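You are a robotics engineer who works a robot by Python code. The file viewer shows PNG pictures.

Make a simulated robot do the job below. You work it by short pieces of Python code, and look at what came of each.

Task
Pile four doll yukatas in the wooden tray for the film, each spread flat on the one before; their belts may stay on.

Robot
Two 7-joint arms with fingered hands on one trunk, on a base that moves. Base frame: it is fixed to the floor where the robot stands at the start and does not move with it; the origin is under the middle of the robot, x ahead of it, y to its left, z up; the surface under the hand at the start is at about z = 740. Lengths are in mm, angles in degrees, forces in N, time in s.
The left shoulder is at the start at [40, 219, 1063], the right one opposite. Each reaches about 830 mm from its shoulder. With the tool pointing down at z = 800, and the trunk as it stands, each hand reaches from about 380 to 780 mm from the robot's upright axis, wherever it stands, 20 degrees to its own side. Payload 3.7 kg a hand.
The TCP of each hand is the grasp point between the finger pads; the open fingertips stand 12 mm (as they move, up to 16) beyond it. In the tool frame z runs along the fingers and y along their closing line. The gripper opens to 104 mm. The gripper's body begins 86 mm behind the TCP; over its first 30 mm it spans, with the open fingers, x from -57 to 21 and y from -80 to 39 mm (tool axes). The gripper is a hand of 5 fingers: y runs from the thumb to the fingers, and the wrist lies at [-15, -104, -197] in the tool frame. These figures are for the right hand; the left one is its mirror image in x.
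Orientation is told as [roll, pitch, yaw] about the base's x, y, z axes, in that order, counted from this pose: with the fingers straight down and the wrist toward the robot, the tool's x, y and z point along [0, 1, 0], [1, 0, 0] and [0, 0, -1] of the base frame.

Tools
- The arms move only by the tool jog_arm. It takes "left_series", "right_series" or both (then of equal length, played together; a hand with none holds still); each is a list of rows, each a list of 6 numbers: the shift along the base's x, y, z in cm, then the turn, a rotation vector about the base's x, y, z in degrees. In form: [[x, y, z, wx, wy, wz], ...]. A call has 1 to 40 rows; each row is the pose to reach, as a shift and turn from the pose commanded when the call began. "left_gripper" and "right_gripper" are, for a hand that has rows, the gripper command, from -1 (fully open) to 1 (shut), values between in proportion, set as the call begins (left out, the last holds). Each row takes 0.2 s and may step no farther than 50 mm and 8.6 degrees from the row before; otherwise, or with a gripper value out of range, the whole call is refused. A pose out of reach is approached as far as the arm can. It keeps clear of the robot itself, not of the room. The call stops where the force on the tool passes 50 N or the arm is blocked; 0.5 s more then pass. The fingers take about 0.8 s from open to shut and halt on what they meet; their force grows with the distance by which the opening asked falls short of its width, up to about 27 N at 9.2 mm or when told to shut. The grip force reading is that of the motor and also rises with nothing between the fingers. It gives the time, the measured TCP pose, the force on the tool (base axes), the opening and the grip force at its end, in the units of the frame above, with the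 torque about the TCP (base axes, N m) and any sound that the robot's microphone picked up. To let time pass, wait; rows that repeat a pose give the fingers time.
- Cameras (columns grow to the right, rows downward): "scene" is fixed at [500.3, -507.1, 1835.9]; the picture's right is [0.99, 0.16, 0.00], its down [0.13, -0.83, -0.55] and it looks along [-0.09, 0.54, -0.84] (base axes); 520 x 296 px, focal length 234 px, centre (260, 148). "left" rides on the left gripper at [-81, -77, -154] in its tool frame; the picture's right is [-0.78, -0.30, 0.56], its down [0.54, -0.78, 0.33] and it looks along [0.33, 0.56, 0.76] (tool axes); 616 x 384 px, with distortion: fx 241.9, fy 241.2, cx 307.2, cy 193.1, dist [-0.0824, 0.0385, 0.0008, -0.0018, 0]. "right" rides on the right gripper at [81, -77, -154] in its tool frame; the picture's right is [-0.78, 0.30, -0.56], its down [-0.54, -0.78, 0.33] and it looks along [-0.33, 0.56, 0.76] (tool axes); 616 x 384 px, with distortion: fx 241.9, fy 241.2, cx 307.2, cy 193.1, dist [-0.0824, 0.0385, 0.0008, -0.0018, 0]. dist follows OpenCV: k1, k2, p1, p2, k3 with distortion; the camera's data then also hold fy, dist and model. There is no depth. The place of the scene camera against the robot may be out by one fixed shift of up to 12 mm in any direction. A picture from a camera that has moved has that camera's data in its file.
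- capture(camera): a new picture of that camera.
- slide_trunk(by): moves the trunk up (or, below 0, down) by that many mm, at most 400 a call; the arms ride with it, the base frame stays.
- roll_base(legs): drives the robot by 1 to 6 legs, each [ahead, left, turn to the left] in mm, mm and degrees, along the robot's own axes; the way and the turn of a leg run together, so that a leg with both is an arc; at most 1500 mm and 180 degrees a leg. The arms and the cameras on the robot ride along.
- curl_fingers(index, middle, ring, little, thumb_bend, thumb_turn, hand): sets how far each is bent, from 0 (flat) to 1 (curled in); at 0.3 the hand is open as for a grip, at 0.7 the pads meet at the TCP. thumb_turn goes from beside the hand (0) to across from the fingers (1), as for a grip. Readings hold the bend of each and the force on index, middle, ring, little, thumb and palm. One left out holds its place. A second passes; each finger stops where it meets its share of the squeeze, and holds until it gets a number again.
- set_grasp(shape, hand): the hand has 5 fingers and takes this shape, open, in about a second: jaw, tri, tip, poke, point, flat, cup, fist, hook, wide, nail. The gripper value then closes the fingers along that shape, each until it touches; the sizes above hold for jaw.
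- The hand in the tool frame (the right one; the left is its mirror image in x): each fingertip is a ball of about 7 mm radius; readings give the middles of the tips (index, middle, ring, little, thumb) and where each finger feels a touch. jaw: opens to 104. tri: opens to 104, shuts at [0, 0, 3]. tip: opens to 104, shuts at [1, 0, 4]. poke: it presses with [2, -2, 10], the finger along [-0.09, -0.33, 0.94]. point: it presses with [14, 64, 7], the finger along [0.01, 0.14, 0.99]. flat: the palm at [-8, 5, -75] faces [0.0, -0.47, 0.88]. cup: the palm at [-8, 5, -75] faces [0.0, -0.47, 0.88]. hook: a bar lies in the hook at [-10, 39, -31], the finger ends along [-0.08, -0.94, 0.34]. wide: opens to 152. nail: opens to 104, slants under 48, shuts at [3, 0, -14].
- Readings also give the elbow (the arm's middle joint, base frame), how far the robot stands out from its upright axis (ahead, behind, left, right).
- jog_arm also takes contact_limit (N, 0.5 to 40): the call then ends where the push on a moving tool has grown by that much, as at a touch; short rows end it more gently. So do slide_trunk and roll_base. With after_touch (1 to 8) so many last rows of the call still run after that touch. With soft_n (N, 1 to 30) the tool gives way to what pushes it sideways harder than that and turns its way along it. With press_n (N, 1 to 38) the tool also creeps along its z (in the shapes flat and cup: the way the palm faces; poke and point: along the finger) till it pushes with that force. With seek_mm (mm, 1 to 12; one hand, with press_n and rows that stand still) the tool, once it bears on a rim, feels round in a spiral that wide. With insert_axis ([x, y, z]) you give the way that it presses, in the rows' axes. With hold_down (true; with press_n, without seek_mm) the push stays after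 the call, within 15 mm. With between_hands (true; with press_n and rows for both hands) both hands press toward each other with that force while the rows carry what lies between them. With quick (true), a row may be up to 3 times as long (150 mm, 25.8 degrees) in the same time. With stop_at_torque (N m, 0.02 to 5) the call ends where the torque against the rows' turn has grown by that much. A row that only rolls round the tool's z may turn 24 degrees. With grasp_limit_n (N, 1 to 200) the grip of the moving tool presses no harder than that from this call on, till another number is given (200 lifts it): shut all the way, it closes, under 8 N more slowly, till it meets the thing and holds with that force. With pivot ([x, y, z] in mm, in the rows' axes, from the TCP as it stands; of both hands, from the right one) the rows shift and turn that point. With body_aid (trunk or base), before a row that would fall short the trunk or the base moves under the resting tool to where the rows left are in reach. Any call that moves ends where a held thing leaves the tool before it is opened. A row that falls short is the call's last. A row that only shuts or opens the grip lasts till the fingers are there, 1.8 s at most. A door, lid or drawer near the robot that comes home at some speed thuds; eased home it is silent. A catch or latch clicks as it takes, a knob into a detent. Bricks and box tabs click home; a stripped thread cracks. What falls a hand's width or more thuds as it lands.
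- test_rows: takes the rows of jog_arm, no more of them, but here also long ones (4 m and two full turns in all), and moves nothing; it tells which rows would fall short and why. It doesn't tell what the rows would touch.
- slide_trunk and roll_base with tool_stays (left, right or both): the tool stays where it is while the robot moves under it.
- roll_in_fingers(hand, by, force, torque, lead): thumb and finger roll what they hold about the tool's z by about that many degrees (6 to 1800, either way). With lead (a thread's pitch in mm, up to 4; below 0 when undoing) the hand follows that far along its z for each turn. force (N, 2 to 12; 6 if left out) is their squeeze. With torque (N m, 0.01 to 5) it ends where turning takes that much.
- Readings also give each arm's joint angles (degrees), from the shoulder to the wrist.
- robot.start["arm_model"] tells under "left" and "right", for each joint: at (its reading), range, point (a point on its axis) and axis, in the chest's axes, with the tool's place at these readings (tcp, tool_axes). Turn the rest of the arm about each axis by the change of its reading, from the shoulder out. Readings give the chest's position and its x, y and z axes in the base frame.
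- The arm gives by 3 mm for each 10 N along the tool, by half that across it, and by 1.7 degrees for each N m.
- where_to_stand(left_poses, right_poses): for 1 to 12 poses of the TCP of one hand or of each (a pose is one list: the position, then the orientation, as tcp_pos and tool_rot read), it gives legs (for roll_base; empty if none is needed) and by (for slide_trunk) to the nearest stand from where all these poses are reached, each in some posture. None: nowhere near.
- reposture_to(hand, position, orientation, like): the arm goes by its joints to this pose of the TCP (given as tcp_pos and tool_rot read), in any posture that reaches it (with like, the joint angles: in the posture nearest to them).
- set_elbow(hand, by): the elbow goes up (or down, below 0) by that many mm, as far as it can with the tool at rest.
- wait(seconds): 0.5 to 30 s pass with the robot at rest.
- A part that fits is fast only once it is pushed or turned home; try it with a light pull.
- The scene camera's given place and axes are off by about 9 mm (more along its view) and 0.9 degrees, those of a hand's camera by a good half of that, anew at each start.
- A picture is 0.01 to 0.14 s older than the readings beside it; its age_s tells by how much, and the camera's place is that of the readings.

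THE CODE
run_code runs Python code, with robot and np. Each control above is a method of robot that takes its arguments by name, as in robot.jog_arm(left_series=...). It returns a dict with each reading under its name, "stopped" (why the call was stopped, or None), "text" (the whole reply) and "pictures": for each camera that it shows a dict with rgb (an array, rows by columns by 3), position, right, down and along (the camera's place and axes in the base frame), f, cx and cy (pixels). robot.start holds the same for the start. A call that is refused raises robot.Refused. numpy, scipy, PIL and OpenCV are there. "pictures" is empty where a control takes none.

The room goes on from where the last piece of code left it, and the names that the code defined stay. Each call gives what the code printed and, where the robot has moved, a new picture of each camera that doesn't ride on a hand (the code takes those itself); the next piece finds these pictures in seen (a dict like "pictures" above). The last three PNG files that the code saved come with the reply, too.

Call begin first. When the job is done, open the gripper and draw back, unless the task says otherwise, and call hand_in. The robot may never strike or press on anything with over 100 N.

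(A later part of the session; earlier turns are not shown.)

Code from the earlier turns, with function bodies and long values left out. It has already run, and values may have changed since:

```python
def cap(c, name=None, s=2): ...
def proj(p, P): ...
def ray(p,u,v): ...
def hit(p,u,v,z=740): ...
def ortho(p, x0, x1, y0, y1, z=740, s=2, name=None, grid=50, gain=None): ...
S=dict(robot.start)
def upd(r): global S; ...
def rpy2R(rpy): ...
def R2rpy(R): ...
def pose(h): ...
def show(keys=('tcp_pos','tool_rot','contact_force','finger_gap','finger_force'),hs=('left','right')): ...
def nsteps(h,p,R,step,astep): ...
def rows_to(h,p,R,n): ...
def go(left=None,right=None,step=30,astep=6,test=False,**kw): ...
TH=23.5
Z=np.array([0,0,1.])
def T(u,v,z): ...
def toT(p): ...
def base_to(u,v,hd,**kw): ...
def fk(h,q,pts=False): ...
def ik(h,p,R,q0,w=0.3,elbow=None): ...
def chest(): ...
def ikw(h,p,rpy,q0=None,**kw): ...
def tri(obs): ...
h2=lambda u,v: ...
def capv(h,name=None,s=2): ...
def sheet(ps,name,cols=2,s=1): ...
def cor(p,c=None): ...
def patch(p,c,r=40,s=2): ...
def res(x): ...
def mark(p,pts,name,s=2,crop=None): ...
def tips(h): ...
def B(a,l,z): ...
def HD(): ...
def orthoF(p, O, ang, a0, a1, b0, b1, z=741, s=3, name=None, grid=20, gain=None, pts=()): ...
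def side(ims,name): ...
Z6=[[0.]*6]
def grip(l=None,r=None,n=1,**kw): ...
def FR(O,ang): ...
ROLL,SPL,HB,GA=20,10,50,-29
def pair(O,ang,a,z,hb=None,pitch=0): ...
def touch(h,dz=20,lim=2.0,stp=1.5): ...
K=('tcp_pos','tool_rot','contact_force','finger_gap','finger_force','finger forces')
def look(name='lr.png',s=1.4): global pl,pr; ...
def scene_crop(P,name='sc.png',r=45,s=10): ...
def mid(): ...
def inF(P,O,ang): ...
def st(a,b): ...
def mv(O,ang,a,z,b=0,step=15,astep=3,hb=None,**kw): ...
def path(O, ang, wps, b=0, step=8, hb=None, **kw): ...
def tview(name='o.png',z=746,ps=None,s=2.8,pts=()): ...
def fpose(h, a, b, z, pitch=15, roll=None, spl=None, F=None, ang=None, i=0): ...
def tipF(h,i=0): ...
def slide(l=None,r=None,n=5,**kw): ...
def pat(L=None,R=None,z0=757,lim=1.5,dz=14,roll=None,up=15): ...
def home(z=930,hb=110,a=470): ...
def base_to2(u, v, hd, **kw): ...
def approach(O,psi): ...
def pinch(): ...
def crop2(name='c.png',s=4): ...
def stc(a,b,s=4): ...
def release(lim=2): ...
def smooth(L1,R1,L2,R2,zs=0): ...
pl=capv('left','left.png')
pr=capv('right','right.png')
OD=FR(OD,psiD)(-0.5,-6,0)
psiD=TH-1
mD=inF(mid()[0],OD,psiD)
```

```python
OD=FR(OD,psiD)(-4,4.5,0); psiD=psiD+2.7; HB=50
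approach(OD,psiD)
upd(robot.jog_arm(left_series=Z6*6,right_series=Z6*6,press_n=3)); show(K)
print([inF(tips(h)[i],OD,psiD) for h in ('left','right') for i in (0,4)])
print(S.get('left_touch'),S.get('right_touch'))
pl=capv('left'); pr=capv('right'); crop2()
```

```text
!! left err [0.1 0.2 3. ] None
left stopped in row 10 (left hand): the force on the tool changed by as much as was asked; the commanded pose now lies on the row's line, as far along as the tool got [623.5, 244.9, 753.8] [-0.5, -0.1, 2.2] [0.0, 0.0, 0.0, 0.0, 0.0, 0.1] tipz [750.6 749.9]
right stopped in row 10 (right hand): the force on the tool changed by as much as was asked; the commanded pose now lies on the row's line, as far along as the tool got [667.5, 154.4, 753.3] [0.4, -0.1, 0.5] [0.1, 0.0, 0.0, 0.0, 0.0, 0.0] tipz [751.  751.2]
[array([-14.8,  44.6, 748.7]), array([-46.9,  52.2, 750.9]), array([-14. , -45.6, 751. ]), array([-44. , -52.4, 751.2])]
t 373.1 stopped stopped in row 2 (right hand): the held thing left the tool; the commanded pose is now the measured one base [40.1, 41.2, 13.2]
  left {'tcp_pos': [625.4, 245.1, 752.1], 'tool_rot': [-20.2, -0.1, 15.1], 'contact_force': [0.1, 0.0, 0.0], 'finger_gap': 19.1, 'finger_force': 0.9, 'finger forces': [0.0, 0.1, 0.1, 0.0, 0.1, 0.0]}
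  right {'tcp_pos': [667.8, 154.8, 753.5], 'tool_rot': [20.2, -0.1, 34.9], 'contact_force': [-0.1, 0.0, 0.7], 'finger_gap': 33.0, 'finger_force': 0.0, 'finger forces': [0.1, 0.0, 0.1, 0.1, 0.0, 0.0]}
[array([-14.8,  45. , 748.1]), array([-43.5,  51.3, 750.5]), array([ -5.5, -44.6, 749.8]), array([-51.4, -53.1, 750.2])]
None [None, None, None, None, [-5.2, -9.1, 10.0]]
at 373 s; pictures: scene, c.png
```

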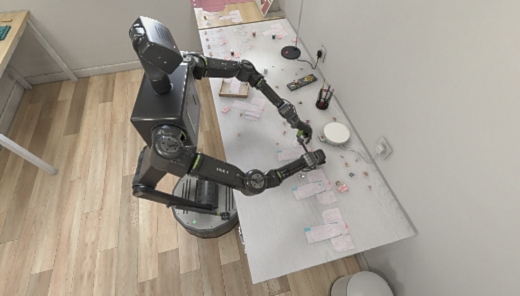

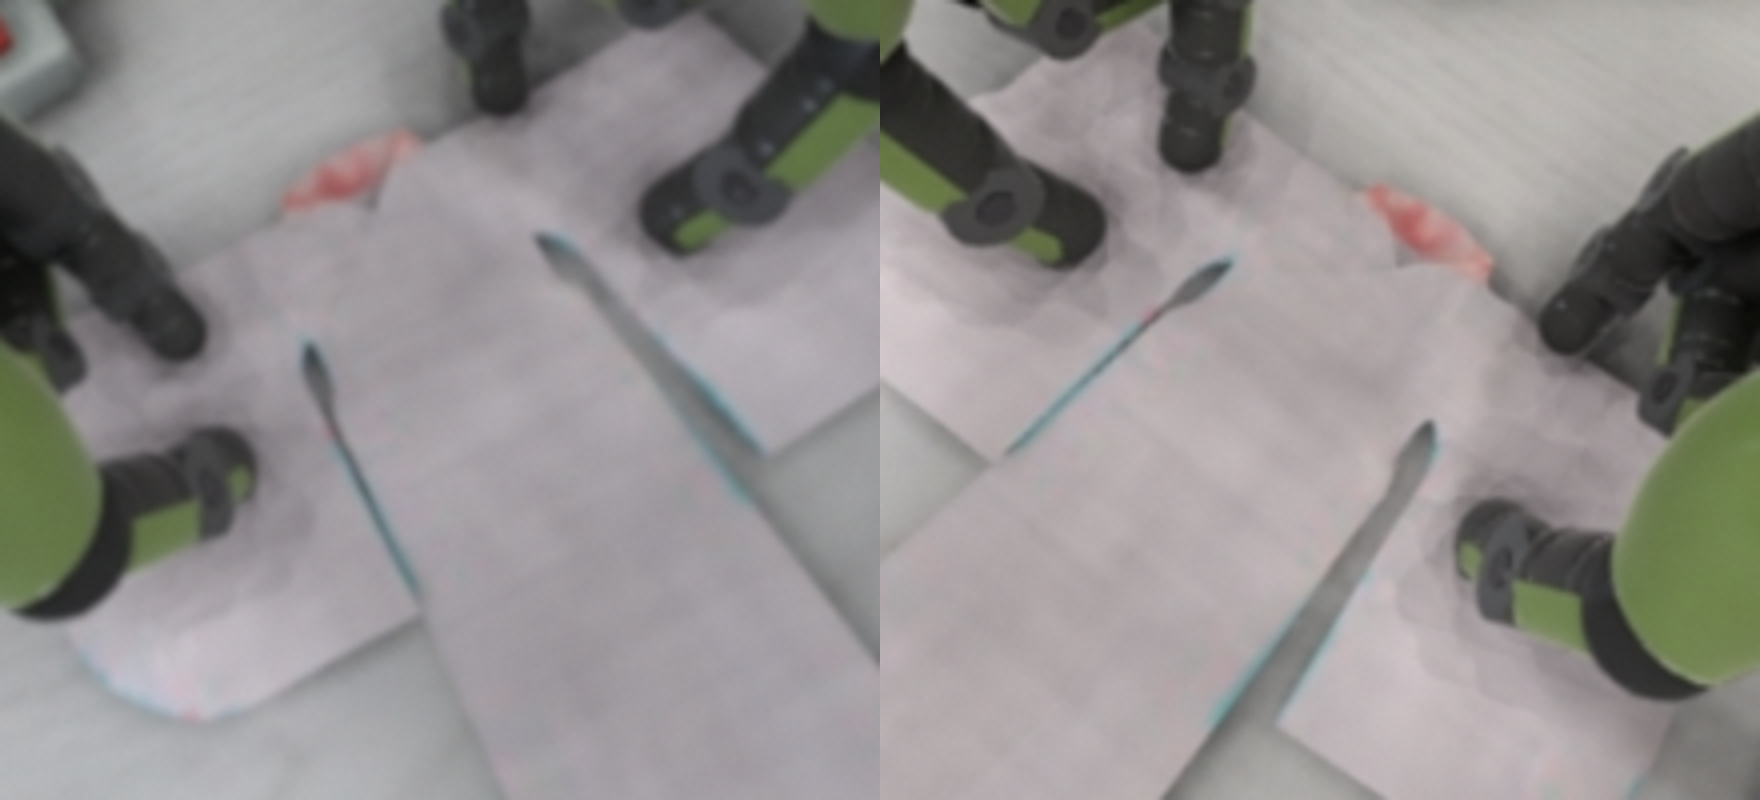

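```python
go(**pair(OD,psiD,GA,775),step=6); show(K)
go(**pair(OD,psiD,-50,860,hb=85),step=20)
grip(1,1,n=4); grip(0.4,0.4,n=4); show(K)
look()
side([orthoF(p,OD,psiD,-220,100,-150,150,s=2.6) for p in (pl,pr)],'o.png')
print(S['left_fingertips'],S['right_fingertips'])
```

```text
t 374.8 stopped None base [40.1, 41.2, 13.2]
  left {'tcp_pos': [622.8, 242.9, 775.9], 'tool_rot': [-20.2, -0.2, 15.1], 'contact_force': [0.8, -0.7, -0.1], 'finger_gap': 30.8, 'finger_force': 0.0, 'finger forces': [0.1, 0.0, 0.0, 0.1, 0.1, 0.0]}
  right {'tcp_pos': [666.1, 153.7, 773.7], 'tool_rot': [20.2, -0.2, 34.9], 'contact_force': [-0.3, -0.2, 0.3], 'finger_gap': 33.0, 'finger_force': 0.1, 'finger forces': [0.0, 0.0, 0.0, 0.1, 0.0, 0.1]}
t 380.5 stopped None base [40.1, 41.2, 13.2]
  left {'tcp_pos': [589.1, 269.7, 858.3], 'tool_rot': [-19.5, 0.1, 15.0], 'contact_force': [-0.1, -0.3, -0.1], 'finger_gap': 31.3, 'finger_force': 0.0, 'finger forces': [0.0, 0.1, 0.1, 0.1, 0.0, 0.1]}
  right {'tcp_pos': [662.5, 115.0, 860.0], 'tool_rot': [19.8, 0.1, 35.4], 'contact_force': [0.2, -0.2, -0.4], 'finger_gap': 30.5, 'finger_force': 0.1, 'finger forces': [0.1, 0.1, 0.0, 0.0, 0.0, 0.1]}
[[0.0, 23.0, 4.1], [8.7, -3.7, -46.9], [24.6, -7.2, -54.6], [35.9, -8.1, -62.1], [-0.2, -22.7, 3.3]] [[0.5, 22.8, 4.2], [-9.1, -3.8, -47.2], [-25.6, -6.9, -55.0], [-37.9, -7.6, -60.6], [-0.7, -23.8, 3.4]]
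at 381 s; pictures: scene, lr.png, o.png
```

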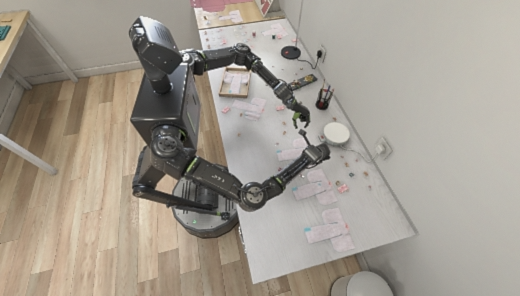

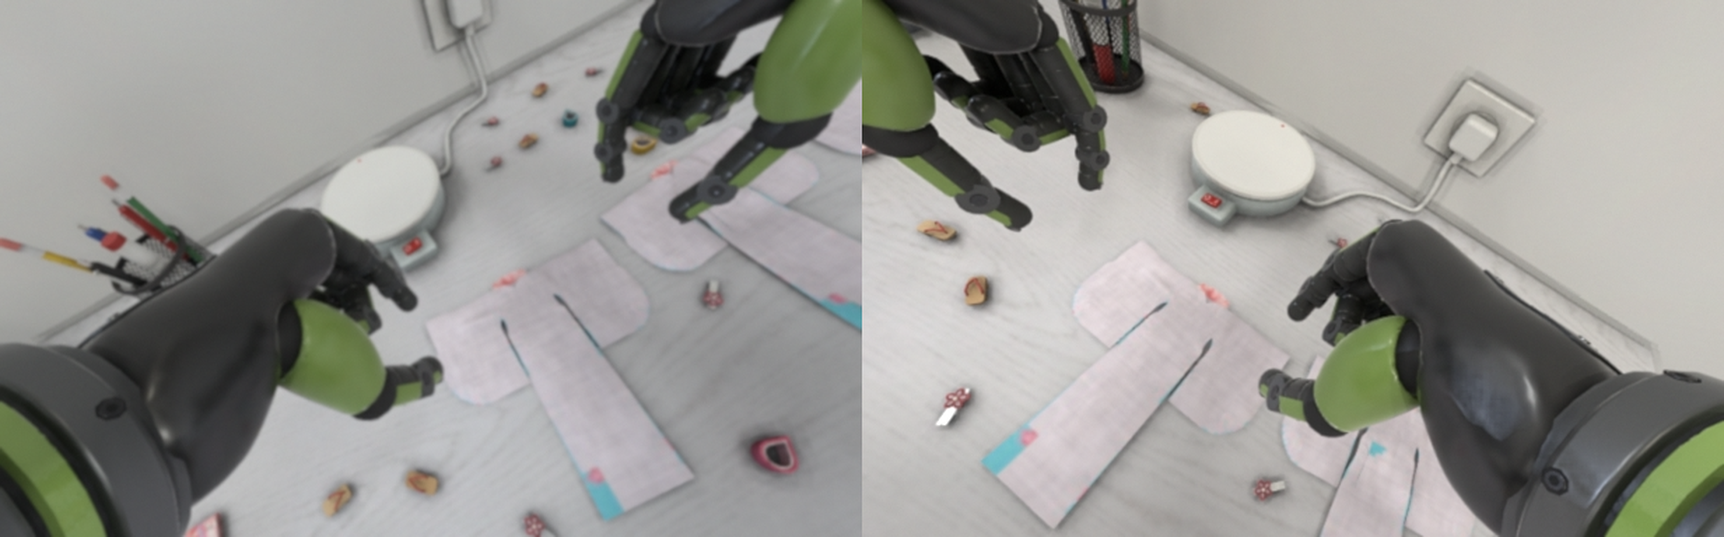

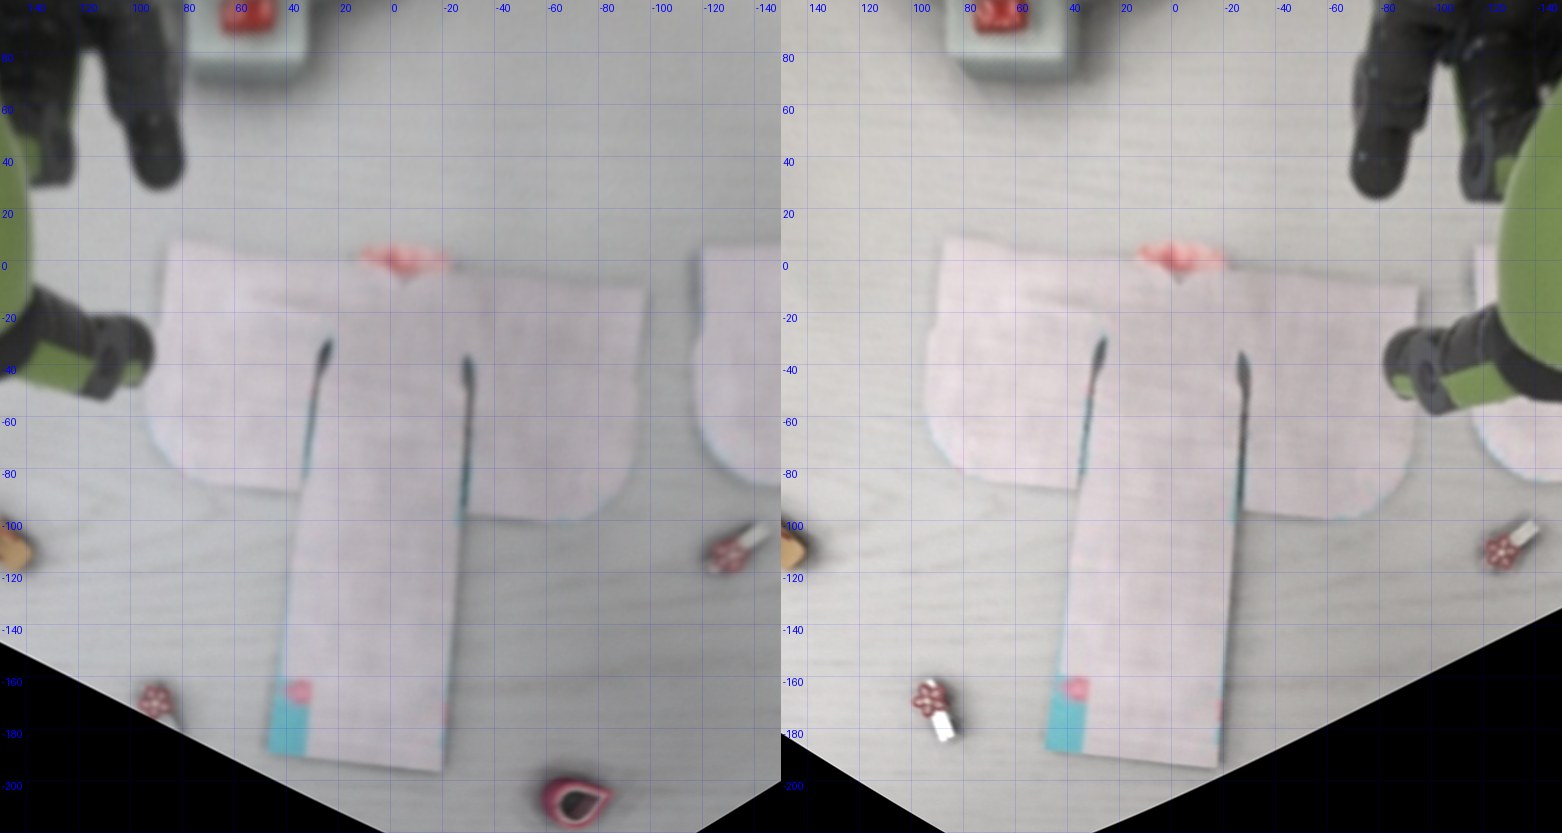

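```python
OD=FR(OD,psiD)(-3,-4,0); psiD=psiD-5.5; HB=50
go(**pair(OD,psiD,GA,790),step=20)
go(**pair(OD,psiD,GA,763),step=10)
go(**pair(OD,psiD,GA,759),step=10)
touch('left',dz=12,stp=1); touch('right',dz=12,stp=1)
upd(robot.jog_arm(left_series=Z6*5,right_series=Z6*5,press_n=3)); show(K)
print([inF(tips(h)[i],OD,psiD) for h in ('left','right') for i in (0,4)])
pl=capv('left'); pr=capv('right'); crop2()
```

```text
!! left err [ 2.1 -1.6  2. ] None
!! left err [-2.2  0.4 -2.2] None
left stopped in row 11 (left hand): the force on the tool changed by as much as was asked; the commanded pose now lies on the row's line, as far along as the tool got [627.9, 245.3, 753.0] [0.7, 0.3, 2.0] [0.0, 0.0, 0.1, 0.0, 0.0, 0.1] tipz [749.1 750.1]
right stopped in row 9 (right hand): the force on the tool changed by as much as was asked; the commanded pose now lies on the row's line, as far along as the tool got [660.1, 151.1, 753.7] [-0.7, -0.9, 1.2] [0.1, 0.0, 0.1, 0.0, 0.9, 0.1] tipz [750.8 750.2]
t 390.1 stopped None base [40.1, 41.2, 13.2]
  left {'tcp_pos': [629.5, 243.7, 752.8], 'tool_rot': [-19.7, 0.2, 9.5], 'contact_force': [-0.7, 0.9, 3.2], 'finger_gap': 30.1, 'finger_force': 0.1, 'finger forces': [0.1, 0.0, 0.0, 0.0, 0.1, 0.0]}
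  right {'tcp_pos': [659.7, 151.2, 753.9], 'tool_rot': [19.7, -0.2, 29.6], 'contact_force': [-0.5, -0.2, 4.5], 'finger_gap': 29.4, 'finger_force': 0.1, 'finger forces': [0.0, 0.1, 0.0, 0.0, 3.3, 0.1]}
[array([ -5.7,  42.8, 747.9]), array([-49.8,  51.4, 750.4]), array([ -6.9, -43.3, 750.1]), array([-51.6, -52. , 750.7])]
at 390 s; pictures: scene, c.png
```

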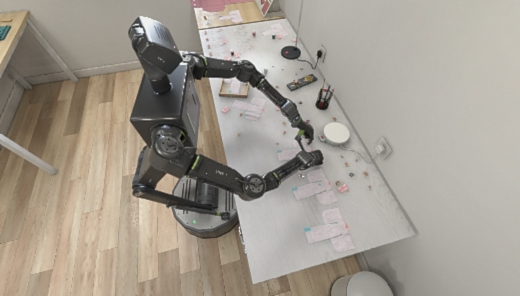

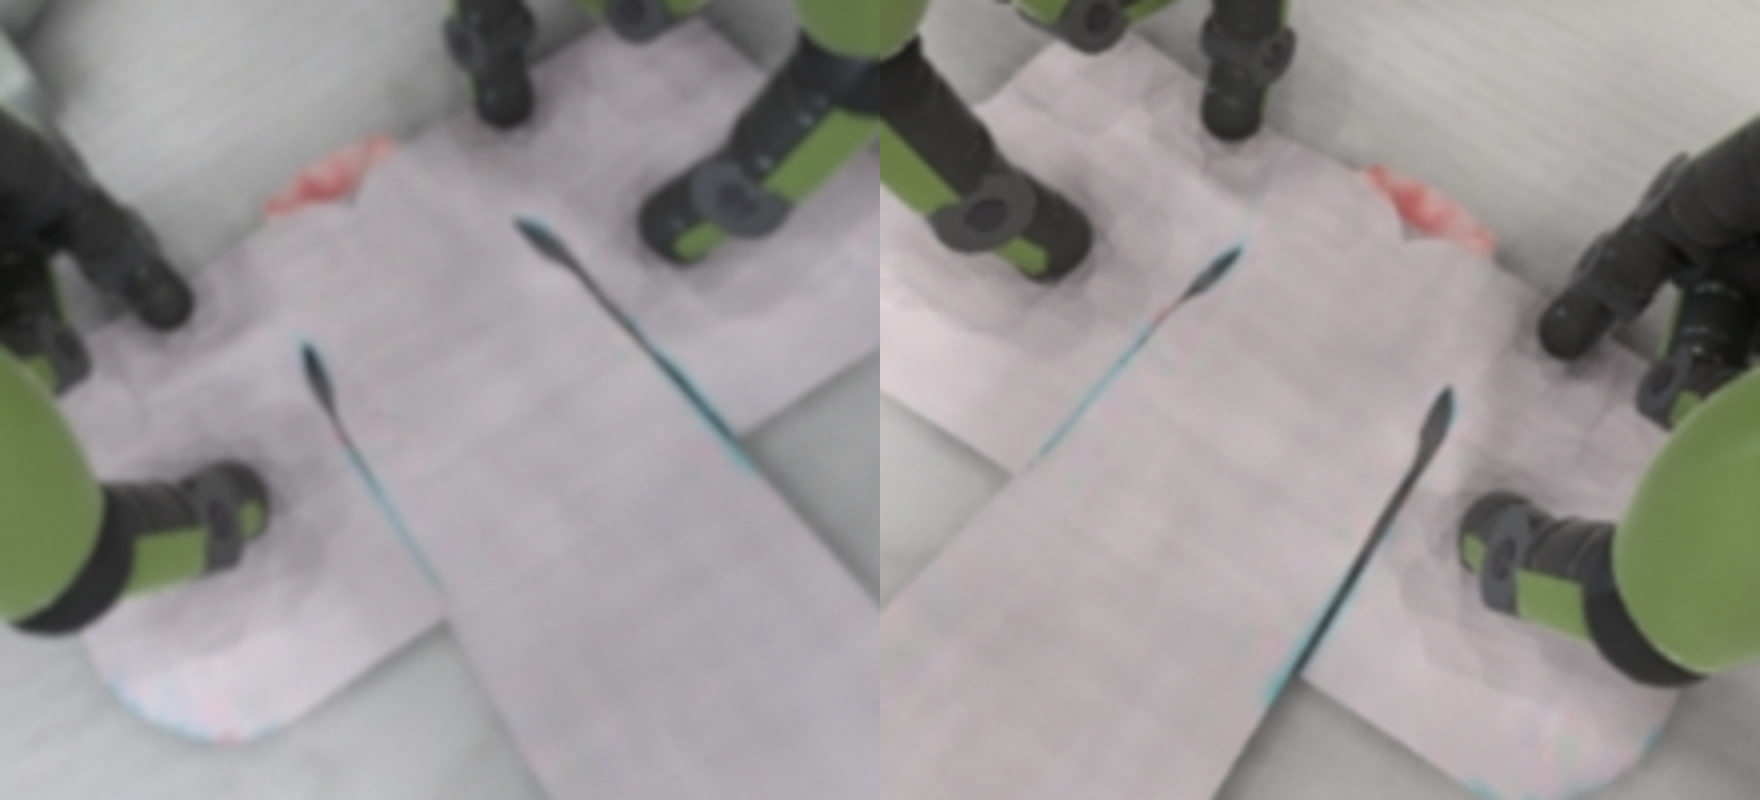

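```python
lat=FR((0,0),psiD-SPL)(0,1,0)
upd(robot.jog_arm(left_series=[list(np.r_[0,0,0,-1.0*lat])]*4,press_n=3)); show(K)
upd(robot.jog_arm(left_series=Z6*8,right_series=Z6*8,left_gripper=1,right_gripper=1,press_n=3,grasp_limit_n=9)); show(K)
mD=inF(mid()[0],OD,psiD); print(mD,mid()[2]); HB=mid()[2]/2
look()
go(**pair(FR(OD,psiD)(0,mD[1],0),psiD,GA,795),step=6); show(K)
pl=capv('left'); pr=capv('right'); crop2()
```

```text
t 391.4 stopped None base [40.1, 41.2, 13.2]
  left {'tcp_pos': [629.0, 243.7, 752.9], 'tool_rot': [-19.9, -0.7, 9.5], 'contact_force': [0.1, 0.5, 3.7], 'finger_gap': 31.1, 'finger_force': 0.0, 'finger forces': [0.0, 0.1, 0.0, 0.0, 0.3, 0.1]}
  right {'tcp_pos': [659.8, 151.4, 753.5], 'tool_rot': [19.7, -0.2, 29.6], 'contact_force': [0.5, -0.8, 2.4], 'finger_gap': 31.5, 'finger_force': 0.1, 'finger forces': [0.1, 0.1, 0.0, 0.0, 1.6, 0.0]}
t 393.5 stopped None base [40.1, 41.2, 13.2]
  left {'tcp_pos': [627.8, 242.7, 752.9], 'tool_rot': [-19.9, -0.8, 9.5], 'contact_force': [-0.1, 0.0, 2.5], 'finger_gap': 0.0, 'finger_force': 8.9, 'finger forces': [0.0, 0.1, 0.0, 0.0, 0.0, 0.0]}
  right {'tcp_pos': [658.9, 151.6, 753.7], 'tool_rot': [19.8, 0.0, 29.6], 'contact_force': [-1.7, -0.1, 2.3], 'finger_gap': 0.1, 'finger_force': 9.2, 'finger forces': [0.0, 0.1, 0.0, 0.1, 2.2, 0.0]}
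[-29.1  -0.2 753.3] 96.26557016919392
t 395.6 stopped None base [40.1, 41.2, 13.2]
  left {'tcp_pos': [629.3, 243.5, 793.3], 'tool_rot': [-19.8, -0.2, 9.6], 'contact_force': [-0.1, -0.2, -0.4], 'finger_gap': 0.0, 'finger_force': 9.1, 'finger forces': [0.0, 0.0, 0.1, 0.0, 0.0, 0.1]}
  right {'tcp_pos': [660.1, 150.7, 793.1], 'tool_rot': [19.7, -0.1, 29.5], 'contact_force': [0.4, -0.4, 0.3], 'finger_gap': 0.1, 'finger_force': 4.0, 'finger forces': [0.1, 0.1, 0.0, 0.0, 0.0, 0.0]}
at 396 s; pictures: scene, lr.png, c.png
```

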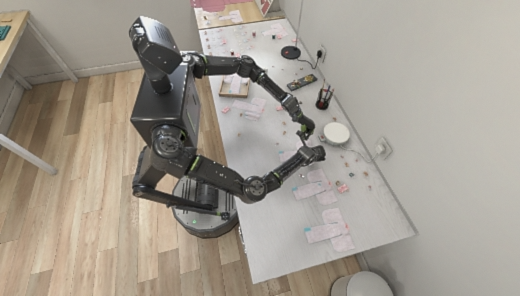

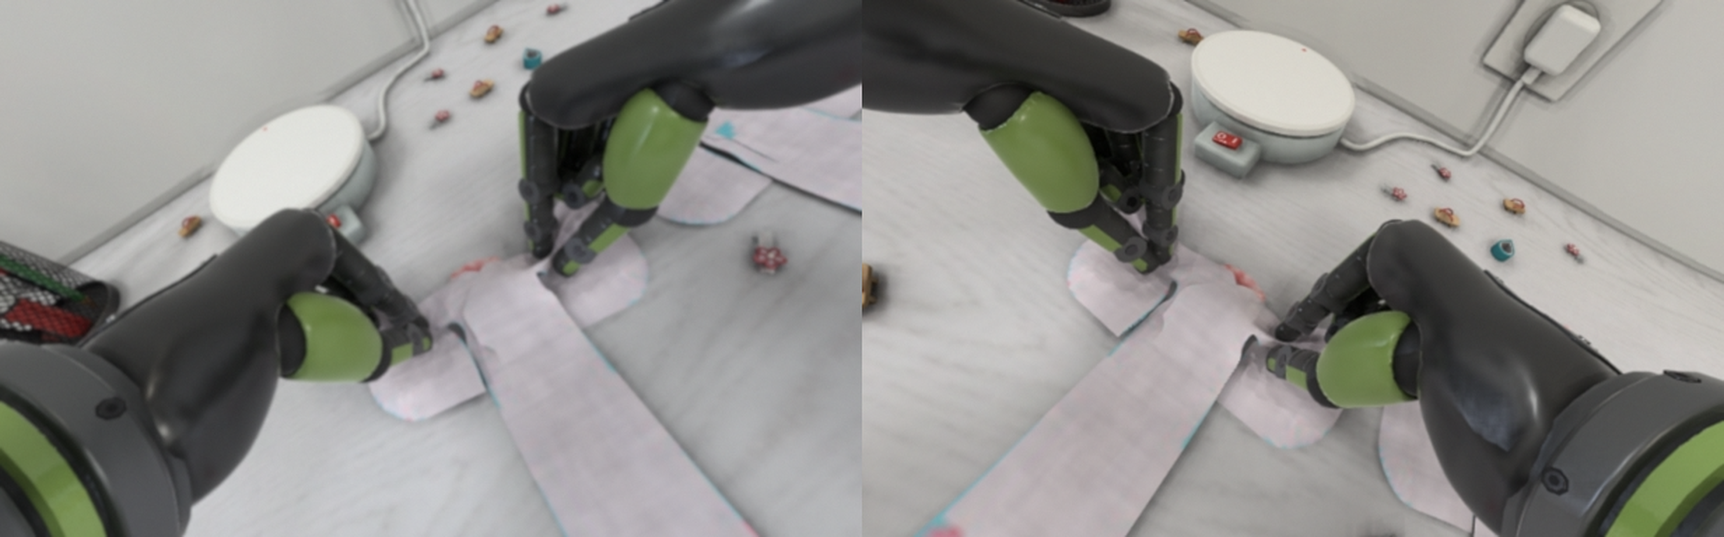

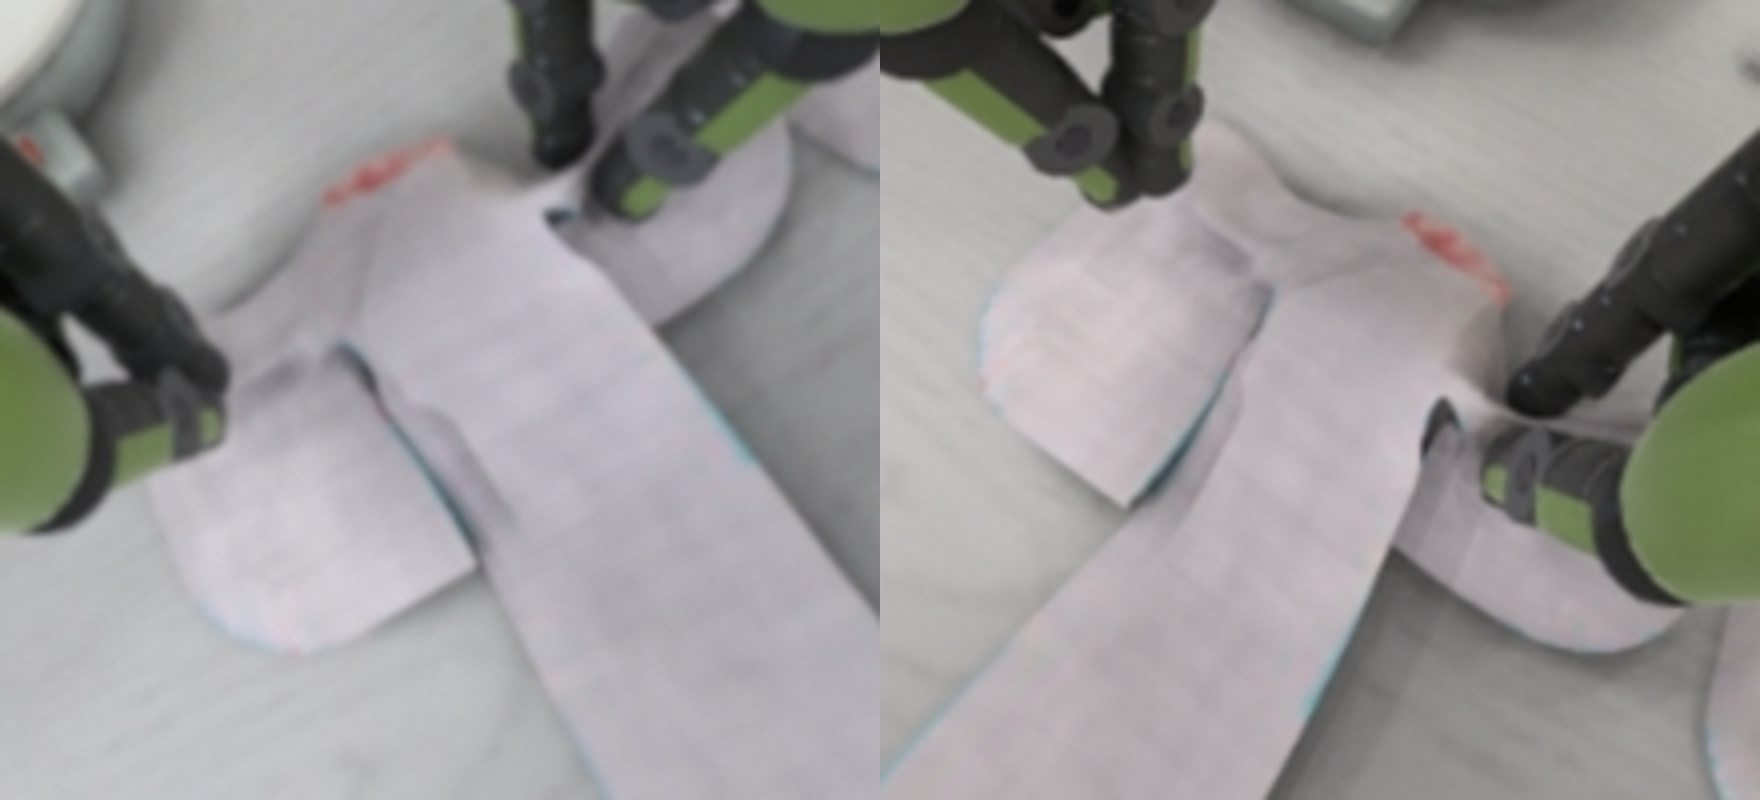

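```python
PD=pair(FR(OD,psiD)(0,mD[1],0),psiD,GA,756)
go(right=PD['right'],left=(FR(OD,psiD)(-50,85,830),PD['left'][1]),step=6,left_gripper=0.4)
show(K)
pl=capv('left'); pr=capv('right'); crop2()
side([orthoF(p,OD,psiD,-140,50,-120,120,s=3.4) for p in (pl,pr)],'o.png')
```

```text
t 400.4 stopped None base [40.1, 41.2, 13.2]
  left {'tcp_pos': [592.8, 270.8, 829.8], 'tool_rot': [-19.9, 0.2, 9.6], 'contact_force': [0.2, 0.6, -0.3], 'finger_gap': 30.7, 'finger_force': 0.1, 'finger forces': [0.0, 0.1, 0.1, 0.0, 0.0, 0.0]}
  right {'tcp_pos': [659.4, 152.2, 755.3], 'tool_rot': [20.3, -0.2, 29.6], 'contact_force': [0.1, -0.1, 0.0], 'finger_gap': 0.1, 'finger_force': 4.3, 'finger forces': [0.0, 0.0, 0.0, 0.0, 0.1, 0.0]}
at 400 s; pictures: scene, c.png, o.png
```

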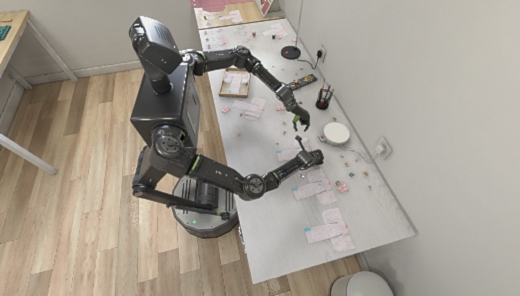

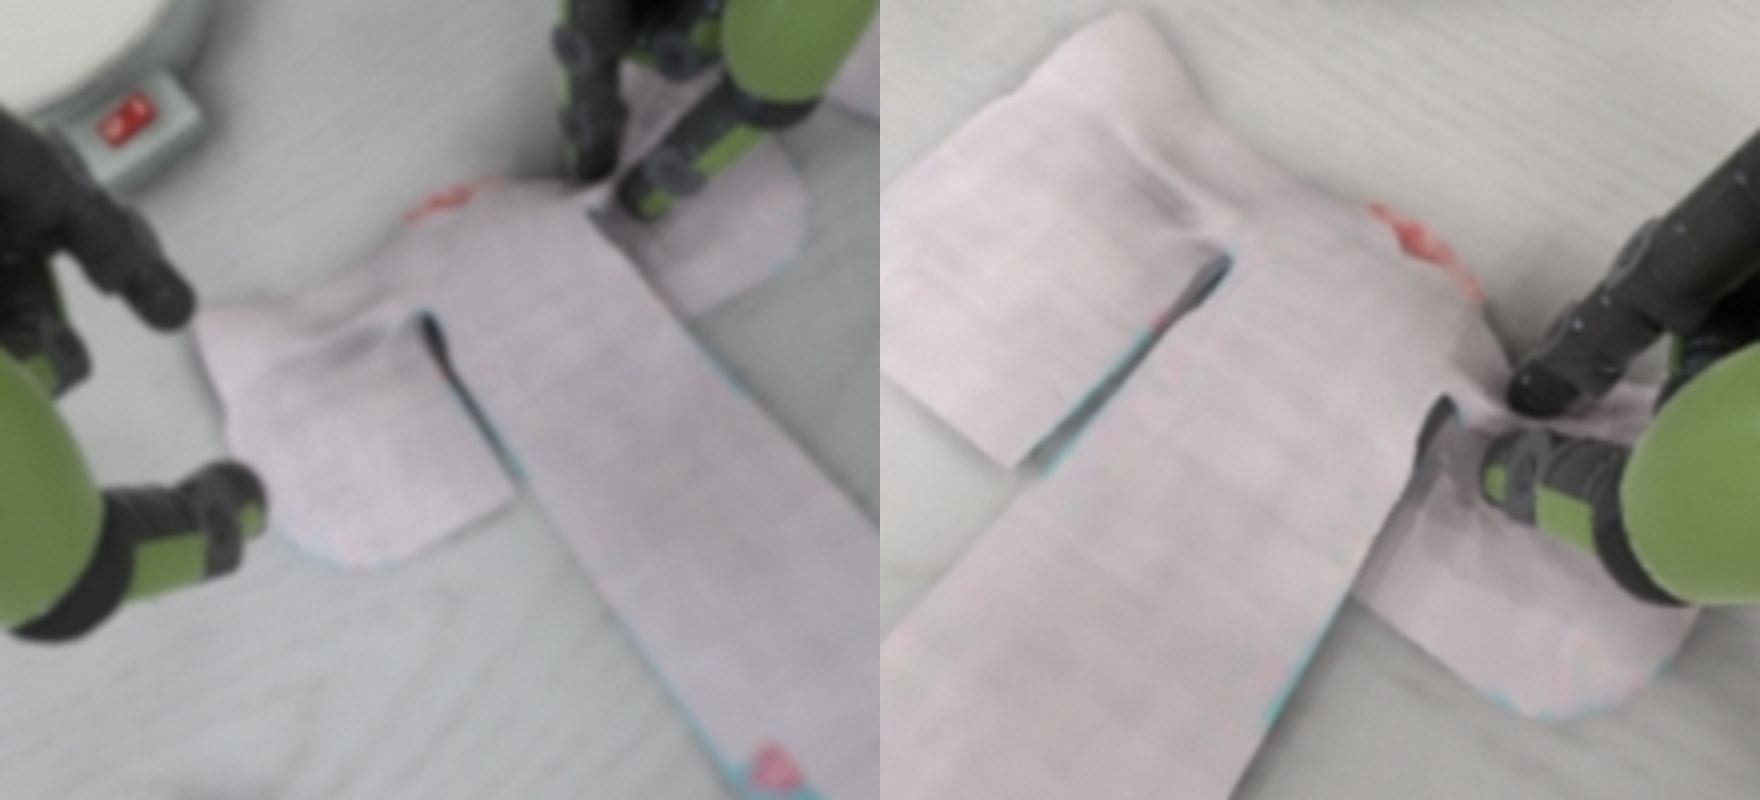

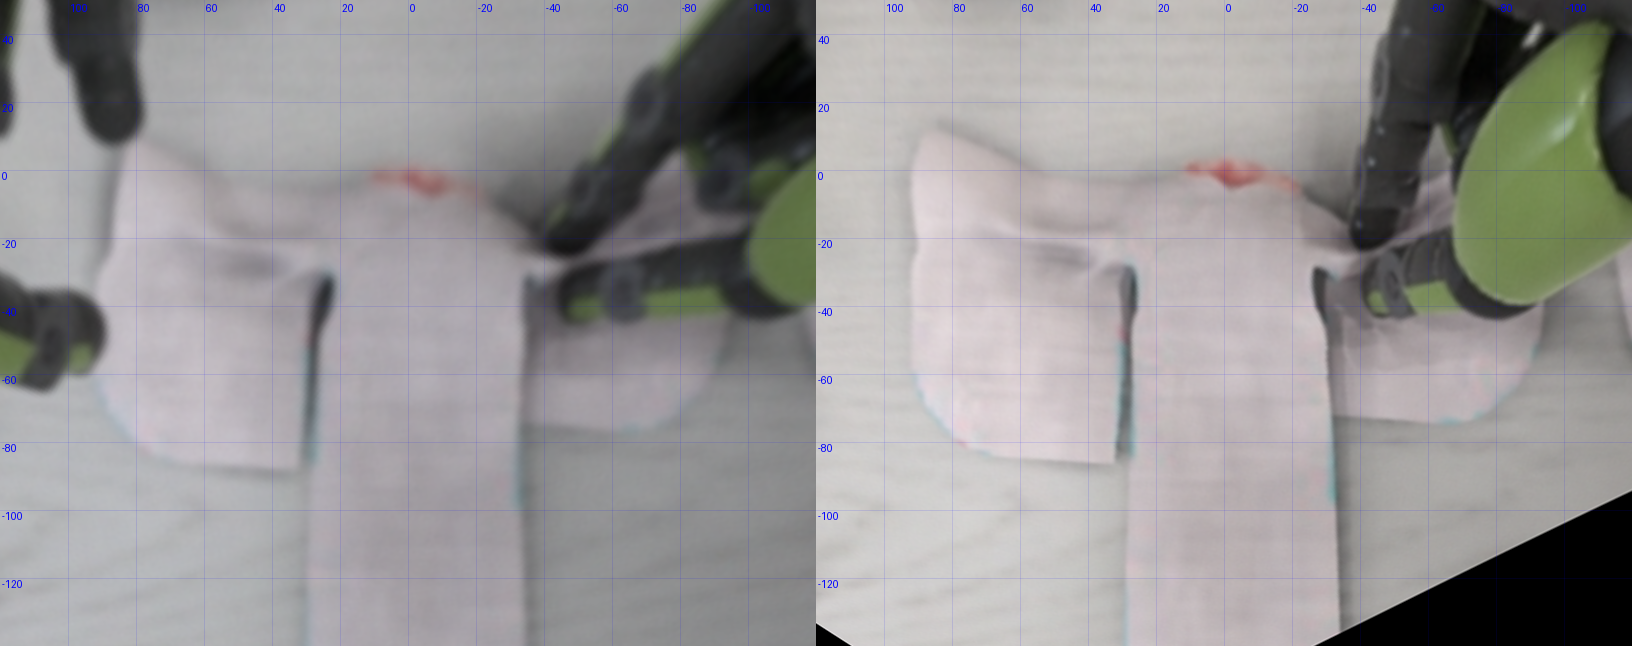

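```python
FD=FR(OD,psiD); oL=[-ROLL,0,psiD-SPL]
go(left=(FD(-31,50,785),oL),step=15)
go(left=(FD(-31,50,764),oL),step=8)
go(left=(FD(-31,50,760),oL),step=8)
touch('left',dz=13,stp=1)
upd(robot.jog_arm(left_series=Z6*6,press_n=4.5)); show(K)
print([inF(tips('left')[i],OD,psiD) for i in (0,4)])
pl=capv('left'); pr=capv('right'); crop2('c0.png')
upd(robot.jog_arm(left_series=Z6*8,left_gripper=1,press_n=4.5,grasp_limit_n=12)); show(K)
print(S['left_fingertips'])
pl=capv('left'); pr=capv('right'); crop2()
```

```text
left stopped in row 11 (left hand): the force on the tool changed by as much as was asked; the commanded pose now lies on the row's line, as far along as the tool got [624.1, 246.9, 754.3] [0.4, 0.0, 1.2] [0.1, 0.0, 0.1, 0.1, 0.0, 0.0] tipz [751.1 751.3]
t 407.3 stopped None base [40.1, 41.2, 13.2]
  left {'tcp_pos': [624.6, 246.4, 754.2], 'tool_rot': [-20.2, 0.1, 9.6], 'contact_force': [-1.2, -0.2, 3.3], 'finger_gap': 30.6, 'finger_force': 0.1, 'finger forces': [0.2, 0.0, 0.1, 0.1, 0.0, 0.0]}
  right {'tcp_pos': [659.2, 152.2, 755.5], 'tool_rot': [20.3, -0.2, 29.6], 'contact_force': [-0.9, 0.4, -0.2], 'finger_gap': 0.1, 'finger_force': 4.1, 'finger forces': [0.1, 0.1, 0.0, 0.1, 0.1, 0.0]}
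[array([ -8.6,  46.5, 751. ]), array([-53.8,  55.7, 751.2])]
t 409.4 stopped None base [40.1, 41.2, 13.2]
  left {'tcp_pos': [625.5, 244.4, 751.2], 'tool_rot': [-20.3, 0.1, 9.5], 'contact_force': [-0.5, -0.5, 3.7], 'finger_gap': 0.3, 'finger_force': 12.0, 'finger forces': [0.0, 0.1, 0.0, 0.0, 0.0, 0.1]}
  right {'tcp_pos': [659.2, 152.2, 755.4], 'tool_rot': [20.3, -0.2, 29.6], 'contact_force': [-0.4, 0.0, 0.6], 'finger_gap': 0.1, 'finger_force': 4.5, 'finger forces': [0.0, 0.0, 0.0, 0.0, 0.0, 0.1]}
[[-4.4, -4.2, 2.7], [9.4, -3.9, -50.8], [25.7, -7.6, -58.5], [35.4, -7.9, -63.8], [3.7, -2.9, 1.5]]
at 410 s; pictures: scene, c0.png, c.png
```

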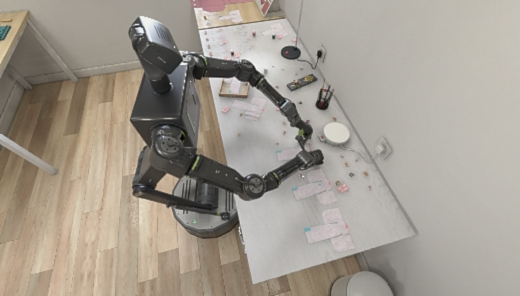

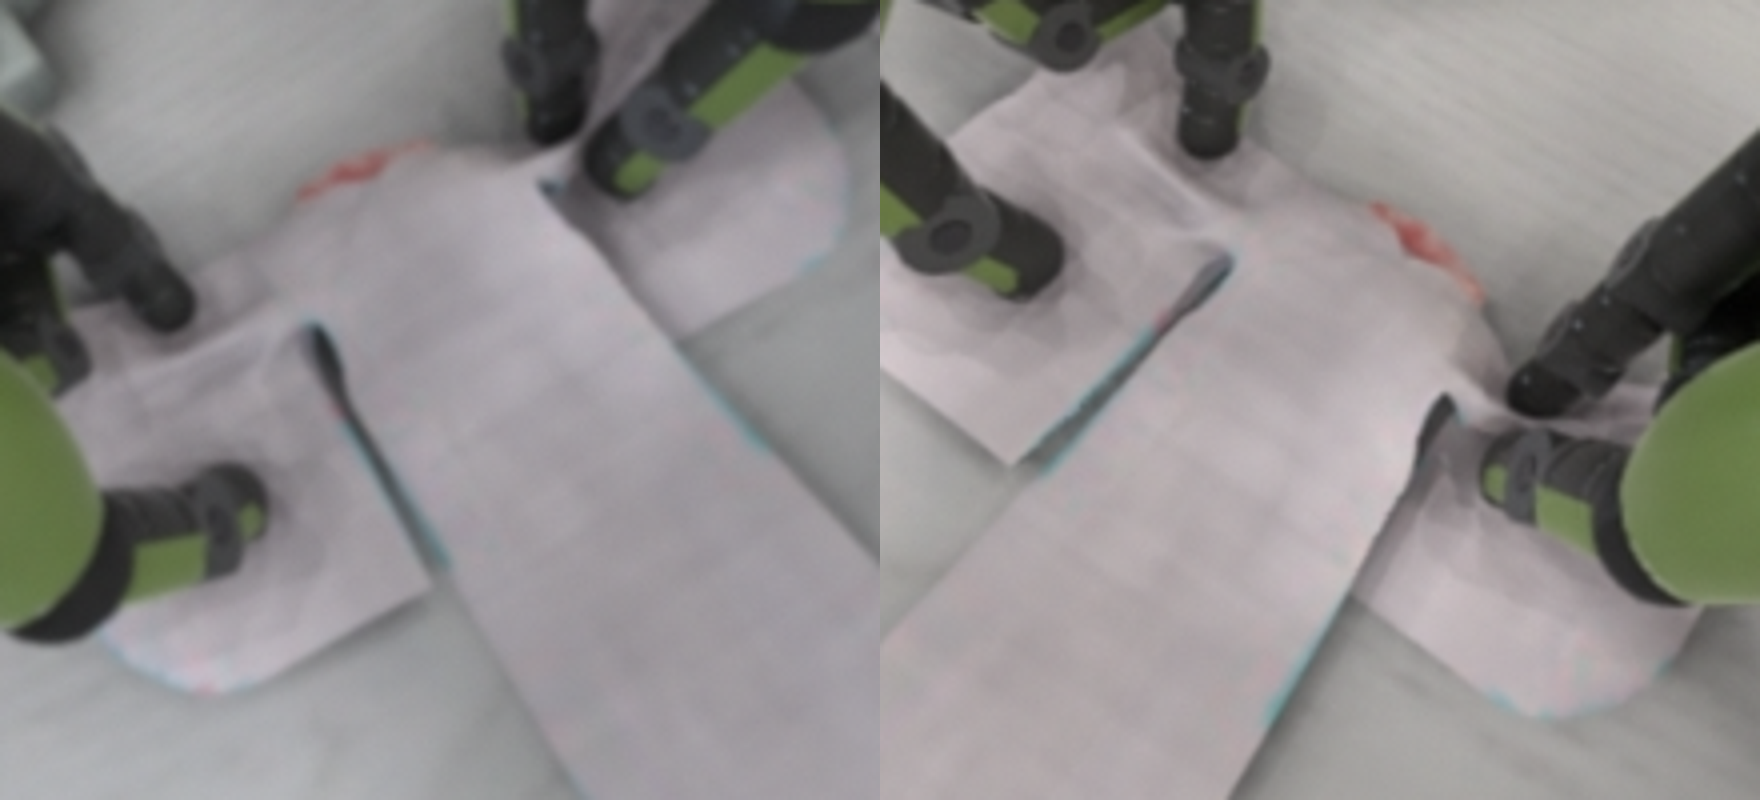

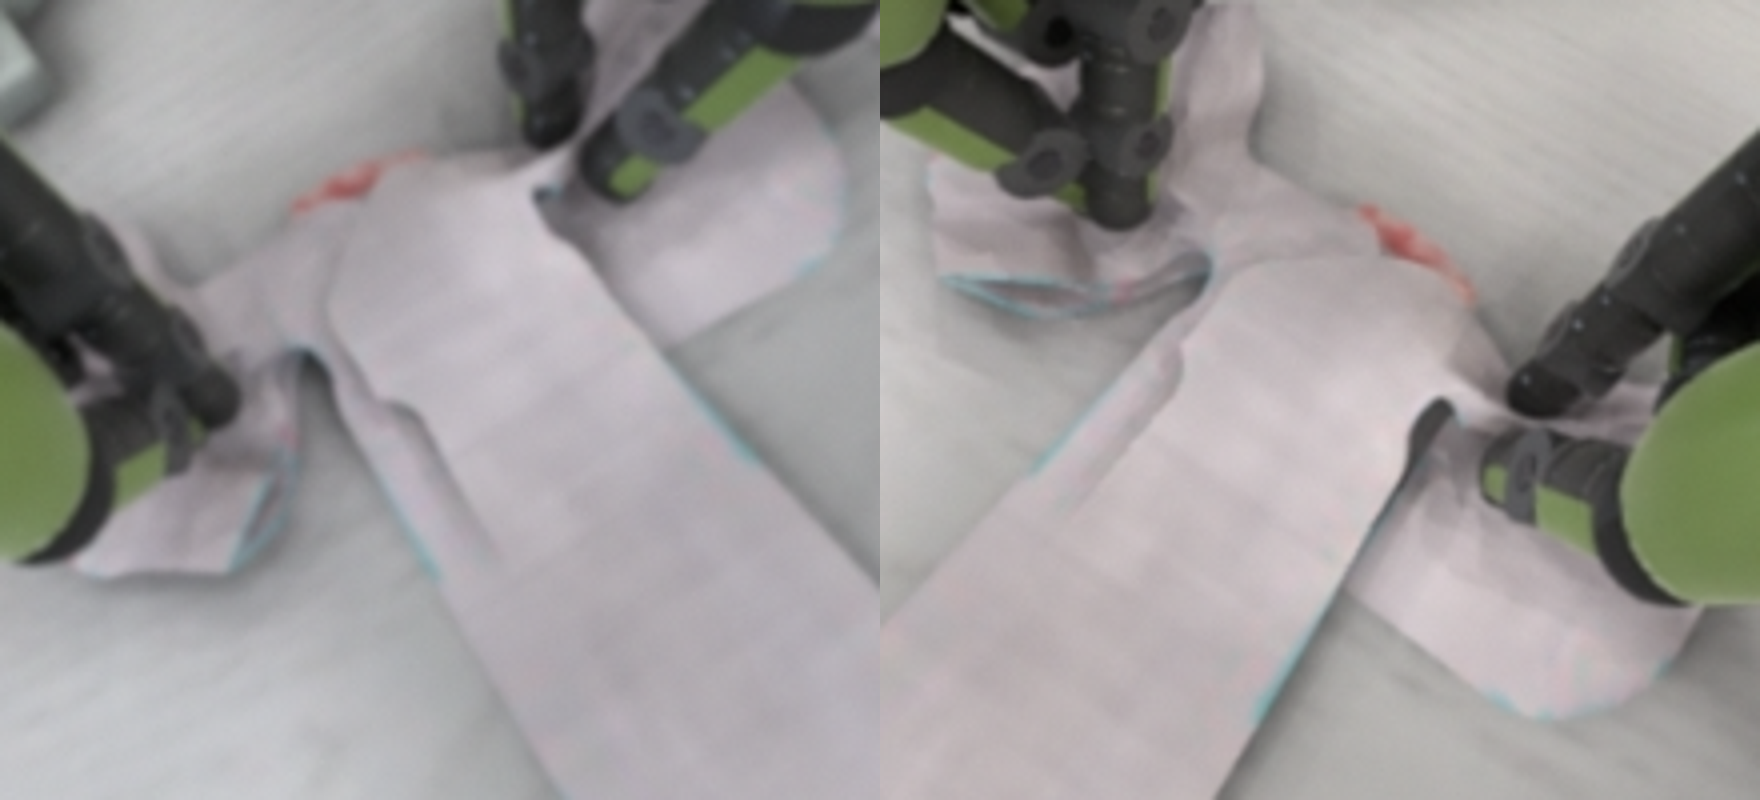

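```python
go(left=(pose('left')[0]+Z*18,None),step=5); show(K); print(S['left_fingertips'])
pl=capv('left'); pr=capv('right'); crop2()
```

```text
t 410.9 stopped None base [40.1, 41.2, 13.2]
  left {'tcp_pos': [624.2, 245.1, 769.3], 'tool_rot': [-20.2, 0.0, 9.5], 'contact_force': [0.0, -0.5, 0.6], 'finger_gap': 0.3, 'finger_force': 11.9, 'finger forces': [0.0, 0.0, 0.0, 0.0, 0.1, 0.0]}
  right {'tcp_pos': [659.5, 152.0, 755.3], 'tool_rot': [20.3, -0.2, 29.6], 'contact_force': [0.1, 1.5, -0.3], 'finger_gap': 0.1, 'finger_force': 4.2, 'finger forces': [0.0, 0.0, 0.0, 0.0, 0.1, 0.1]}
[[-2.3, -1.8, 1.9], [9.5, -3.2, -55.3], [25.4, -6.3, -61.4], [36.8, -6.4, -67.0], [6.5, -2.5, 0.4]]
at 411 s; pictures: scene, c.png
```

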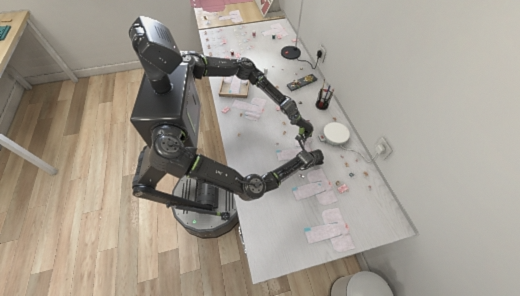

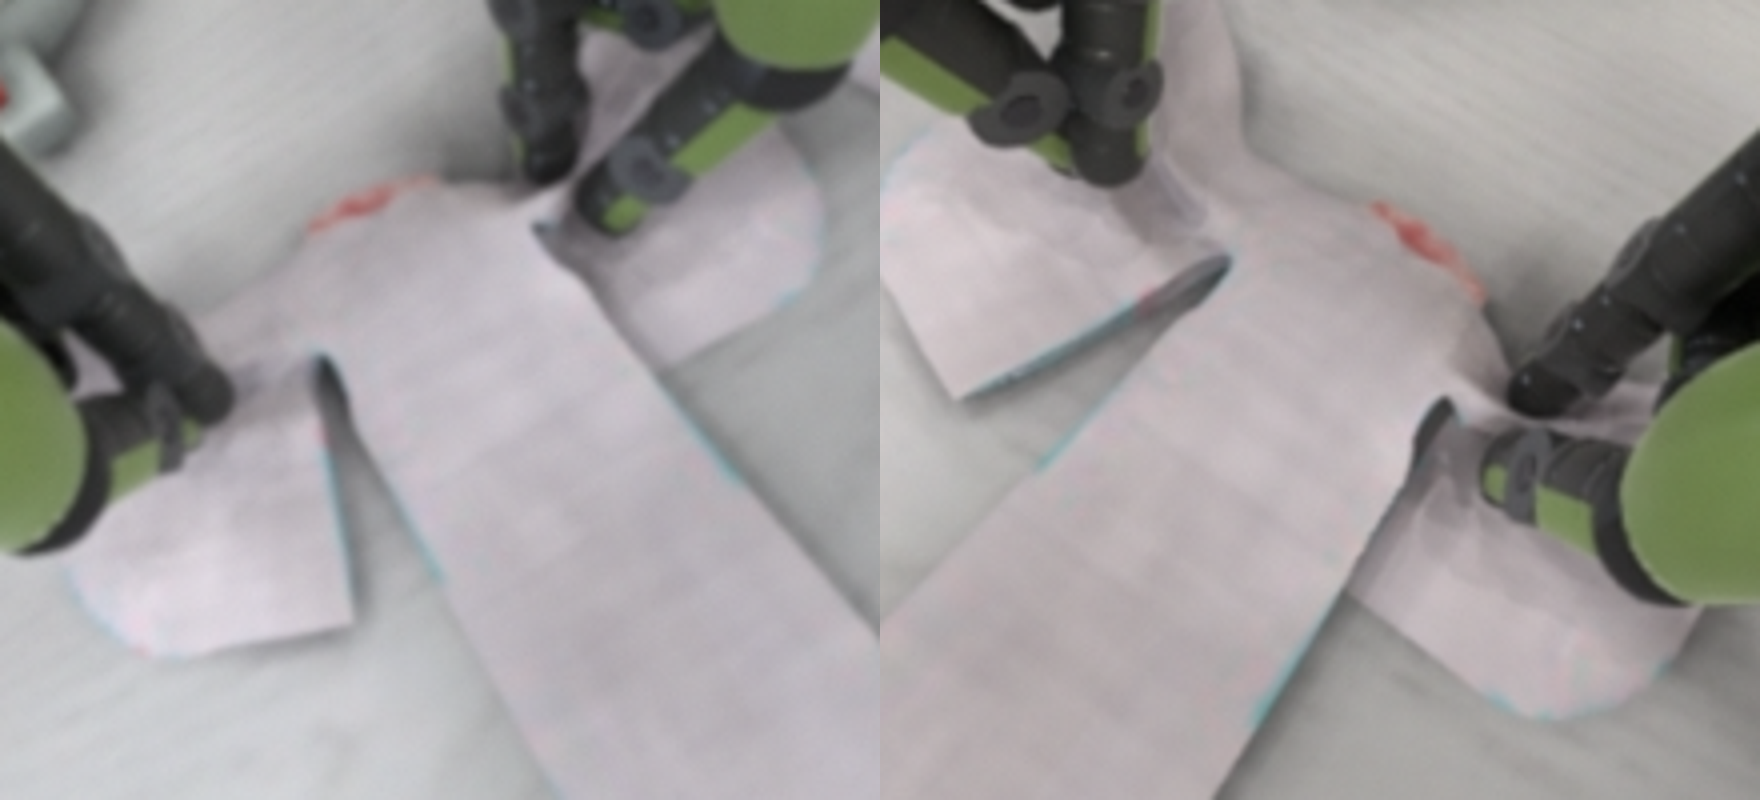

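```python
go(left=(FD(-50,85,830),oL),step=10,left_gripper=0.4)
pl=capv('left'); pr=capv('right'); crop2()
side([orthoF(p,OD,psiD,-140,50,-120,120,s=3.4) for p in (pl,pr)],'o.png')
```

```text
at 414 s; pictures: scene, c.png, o.png
```

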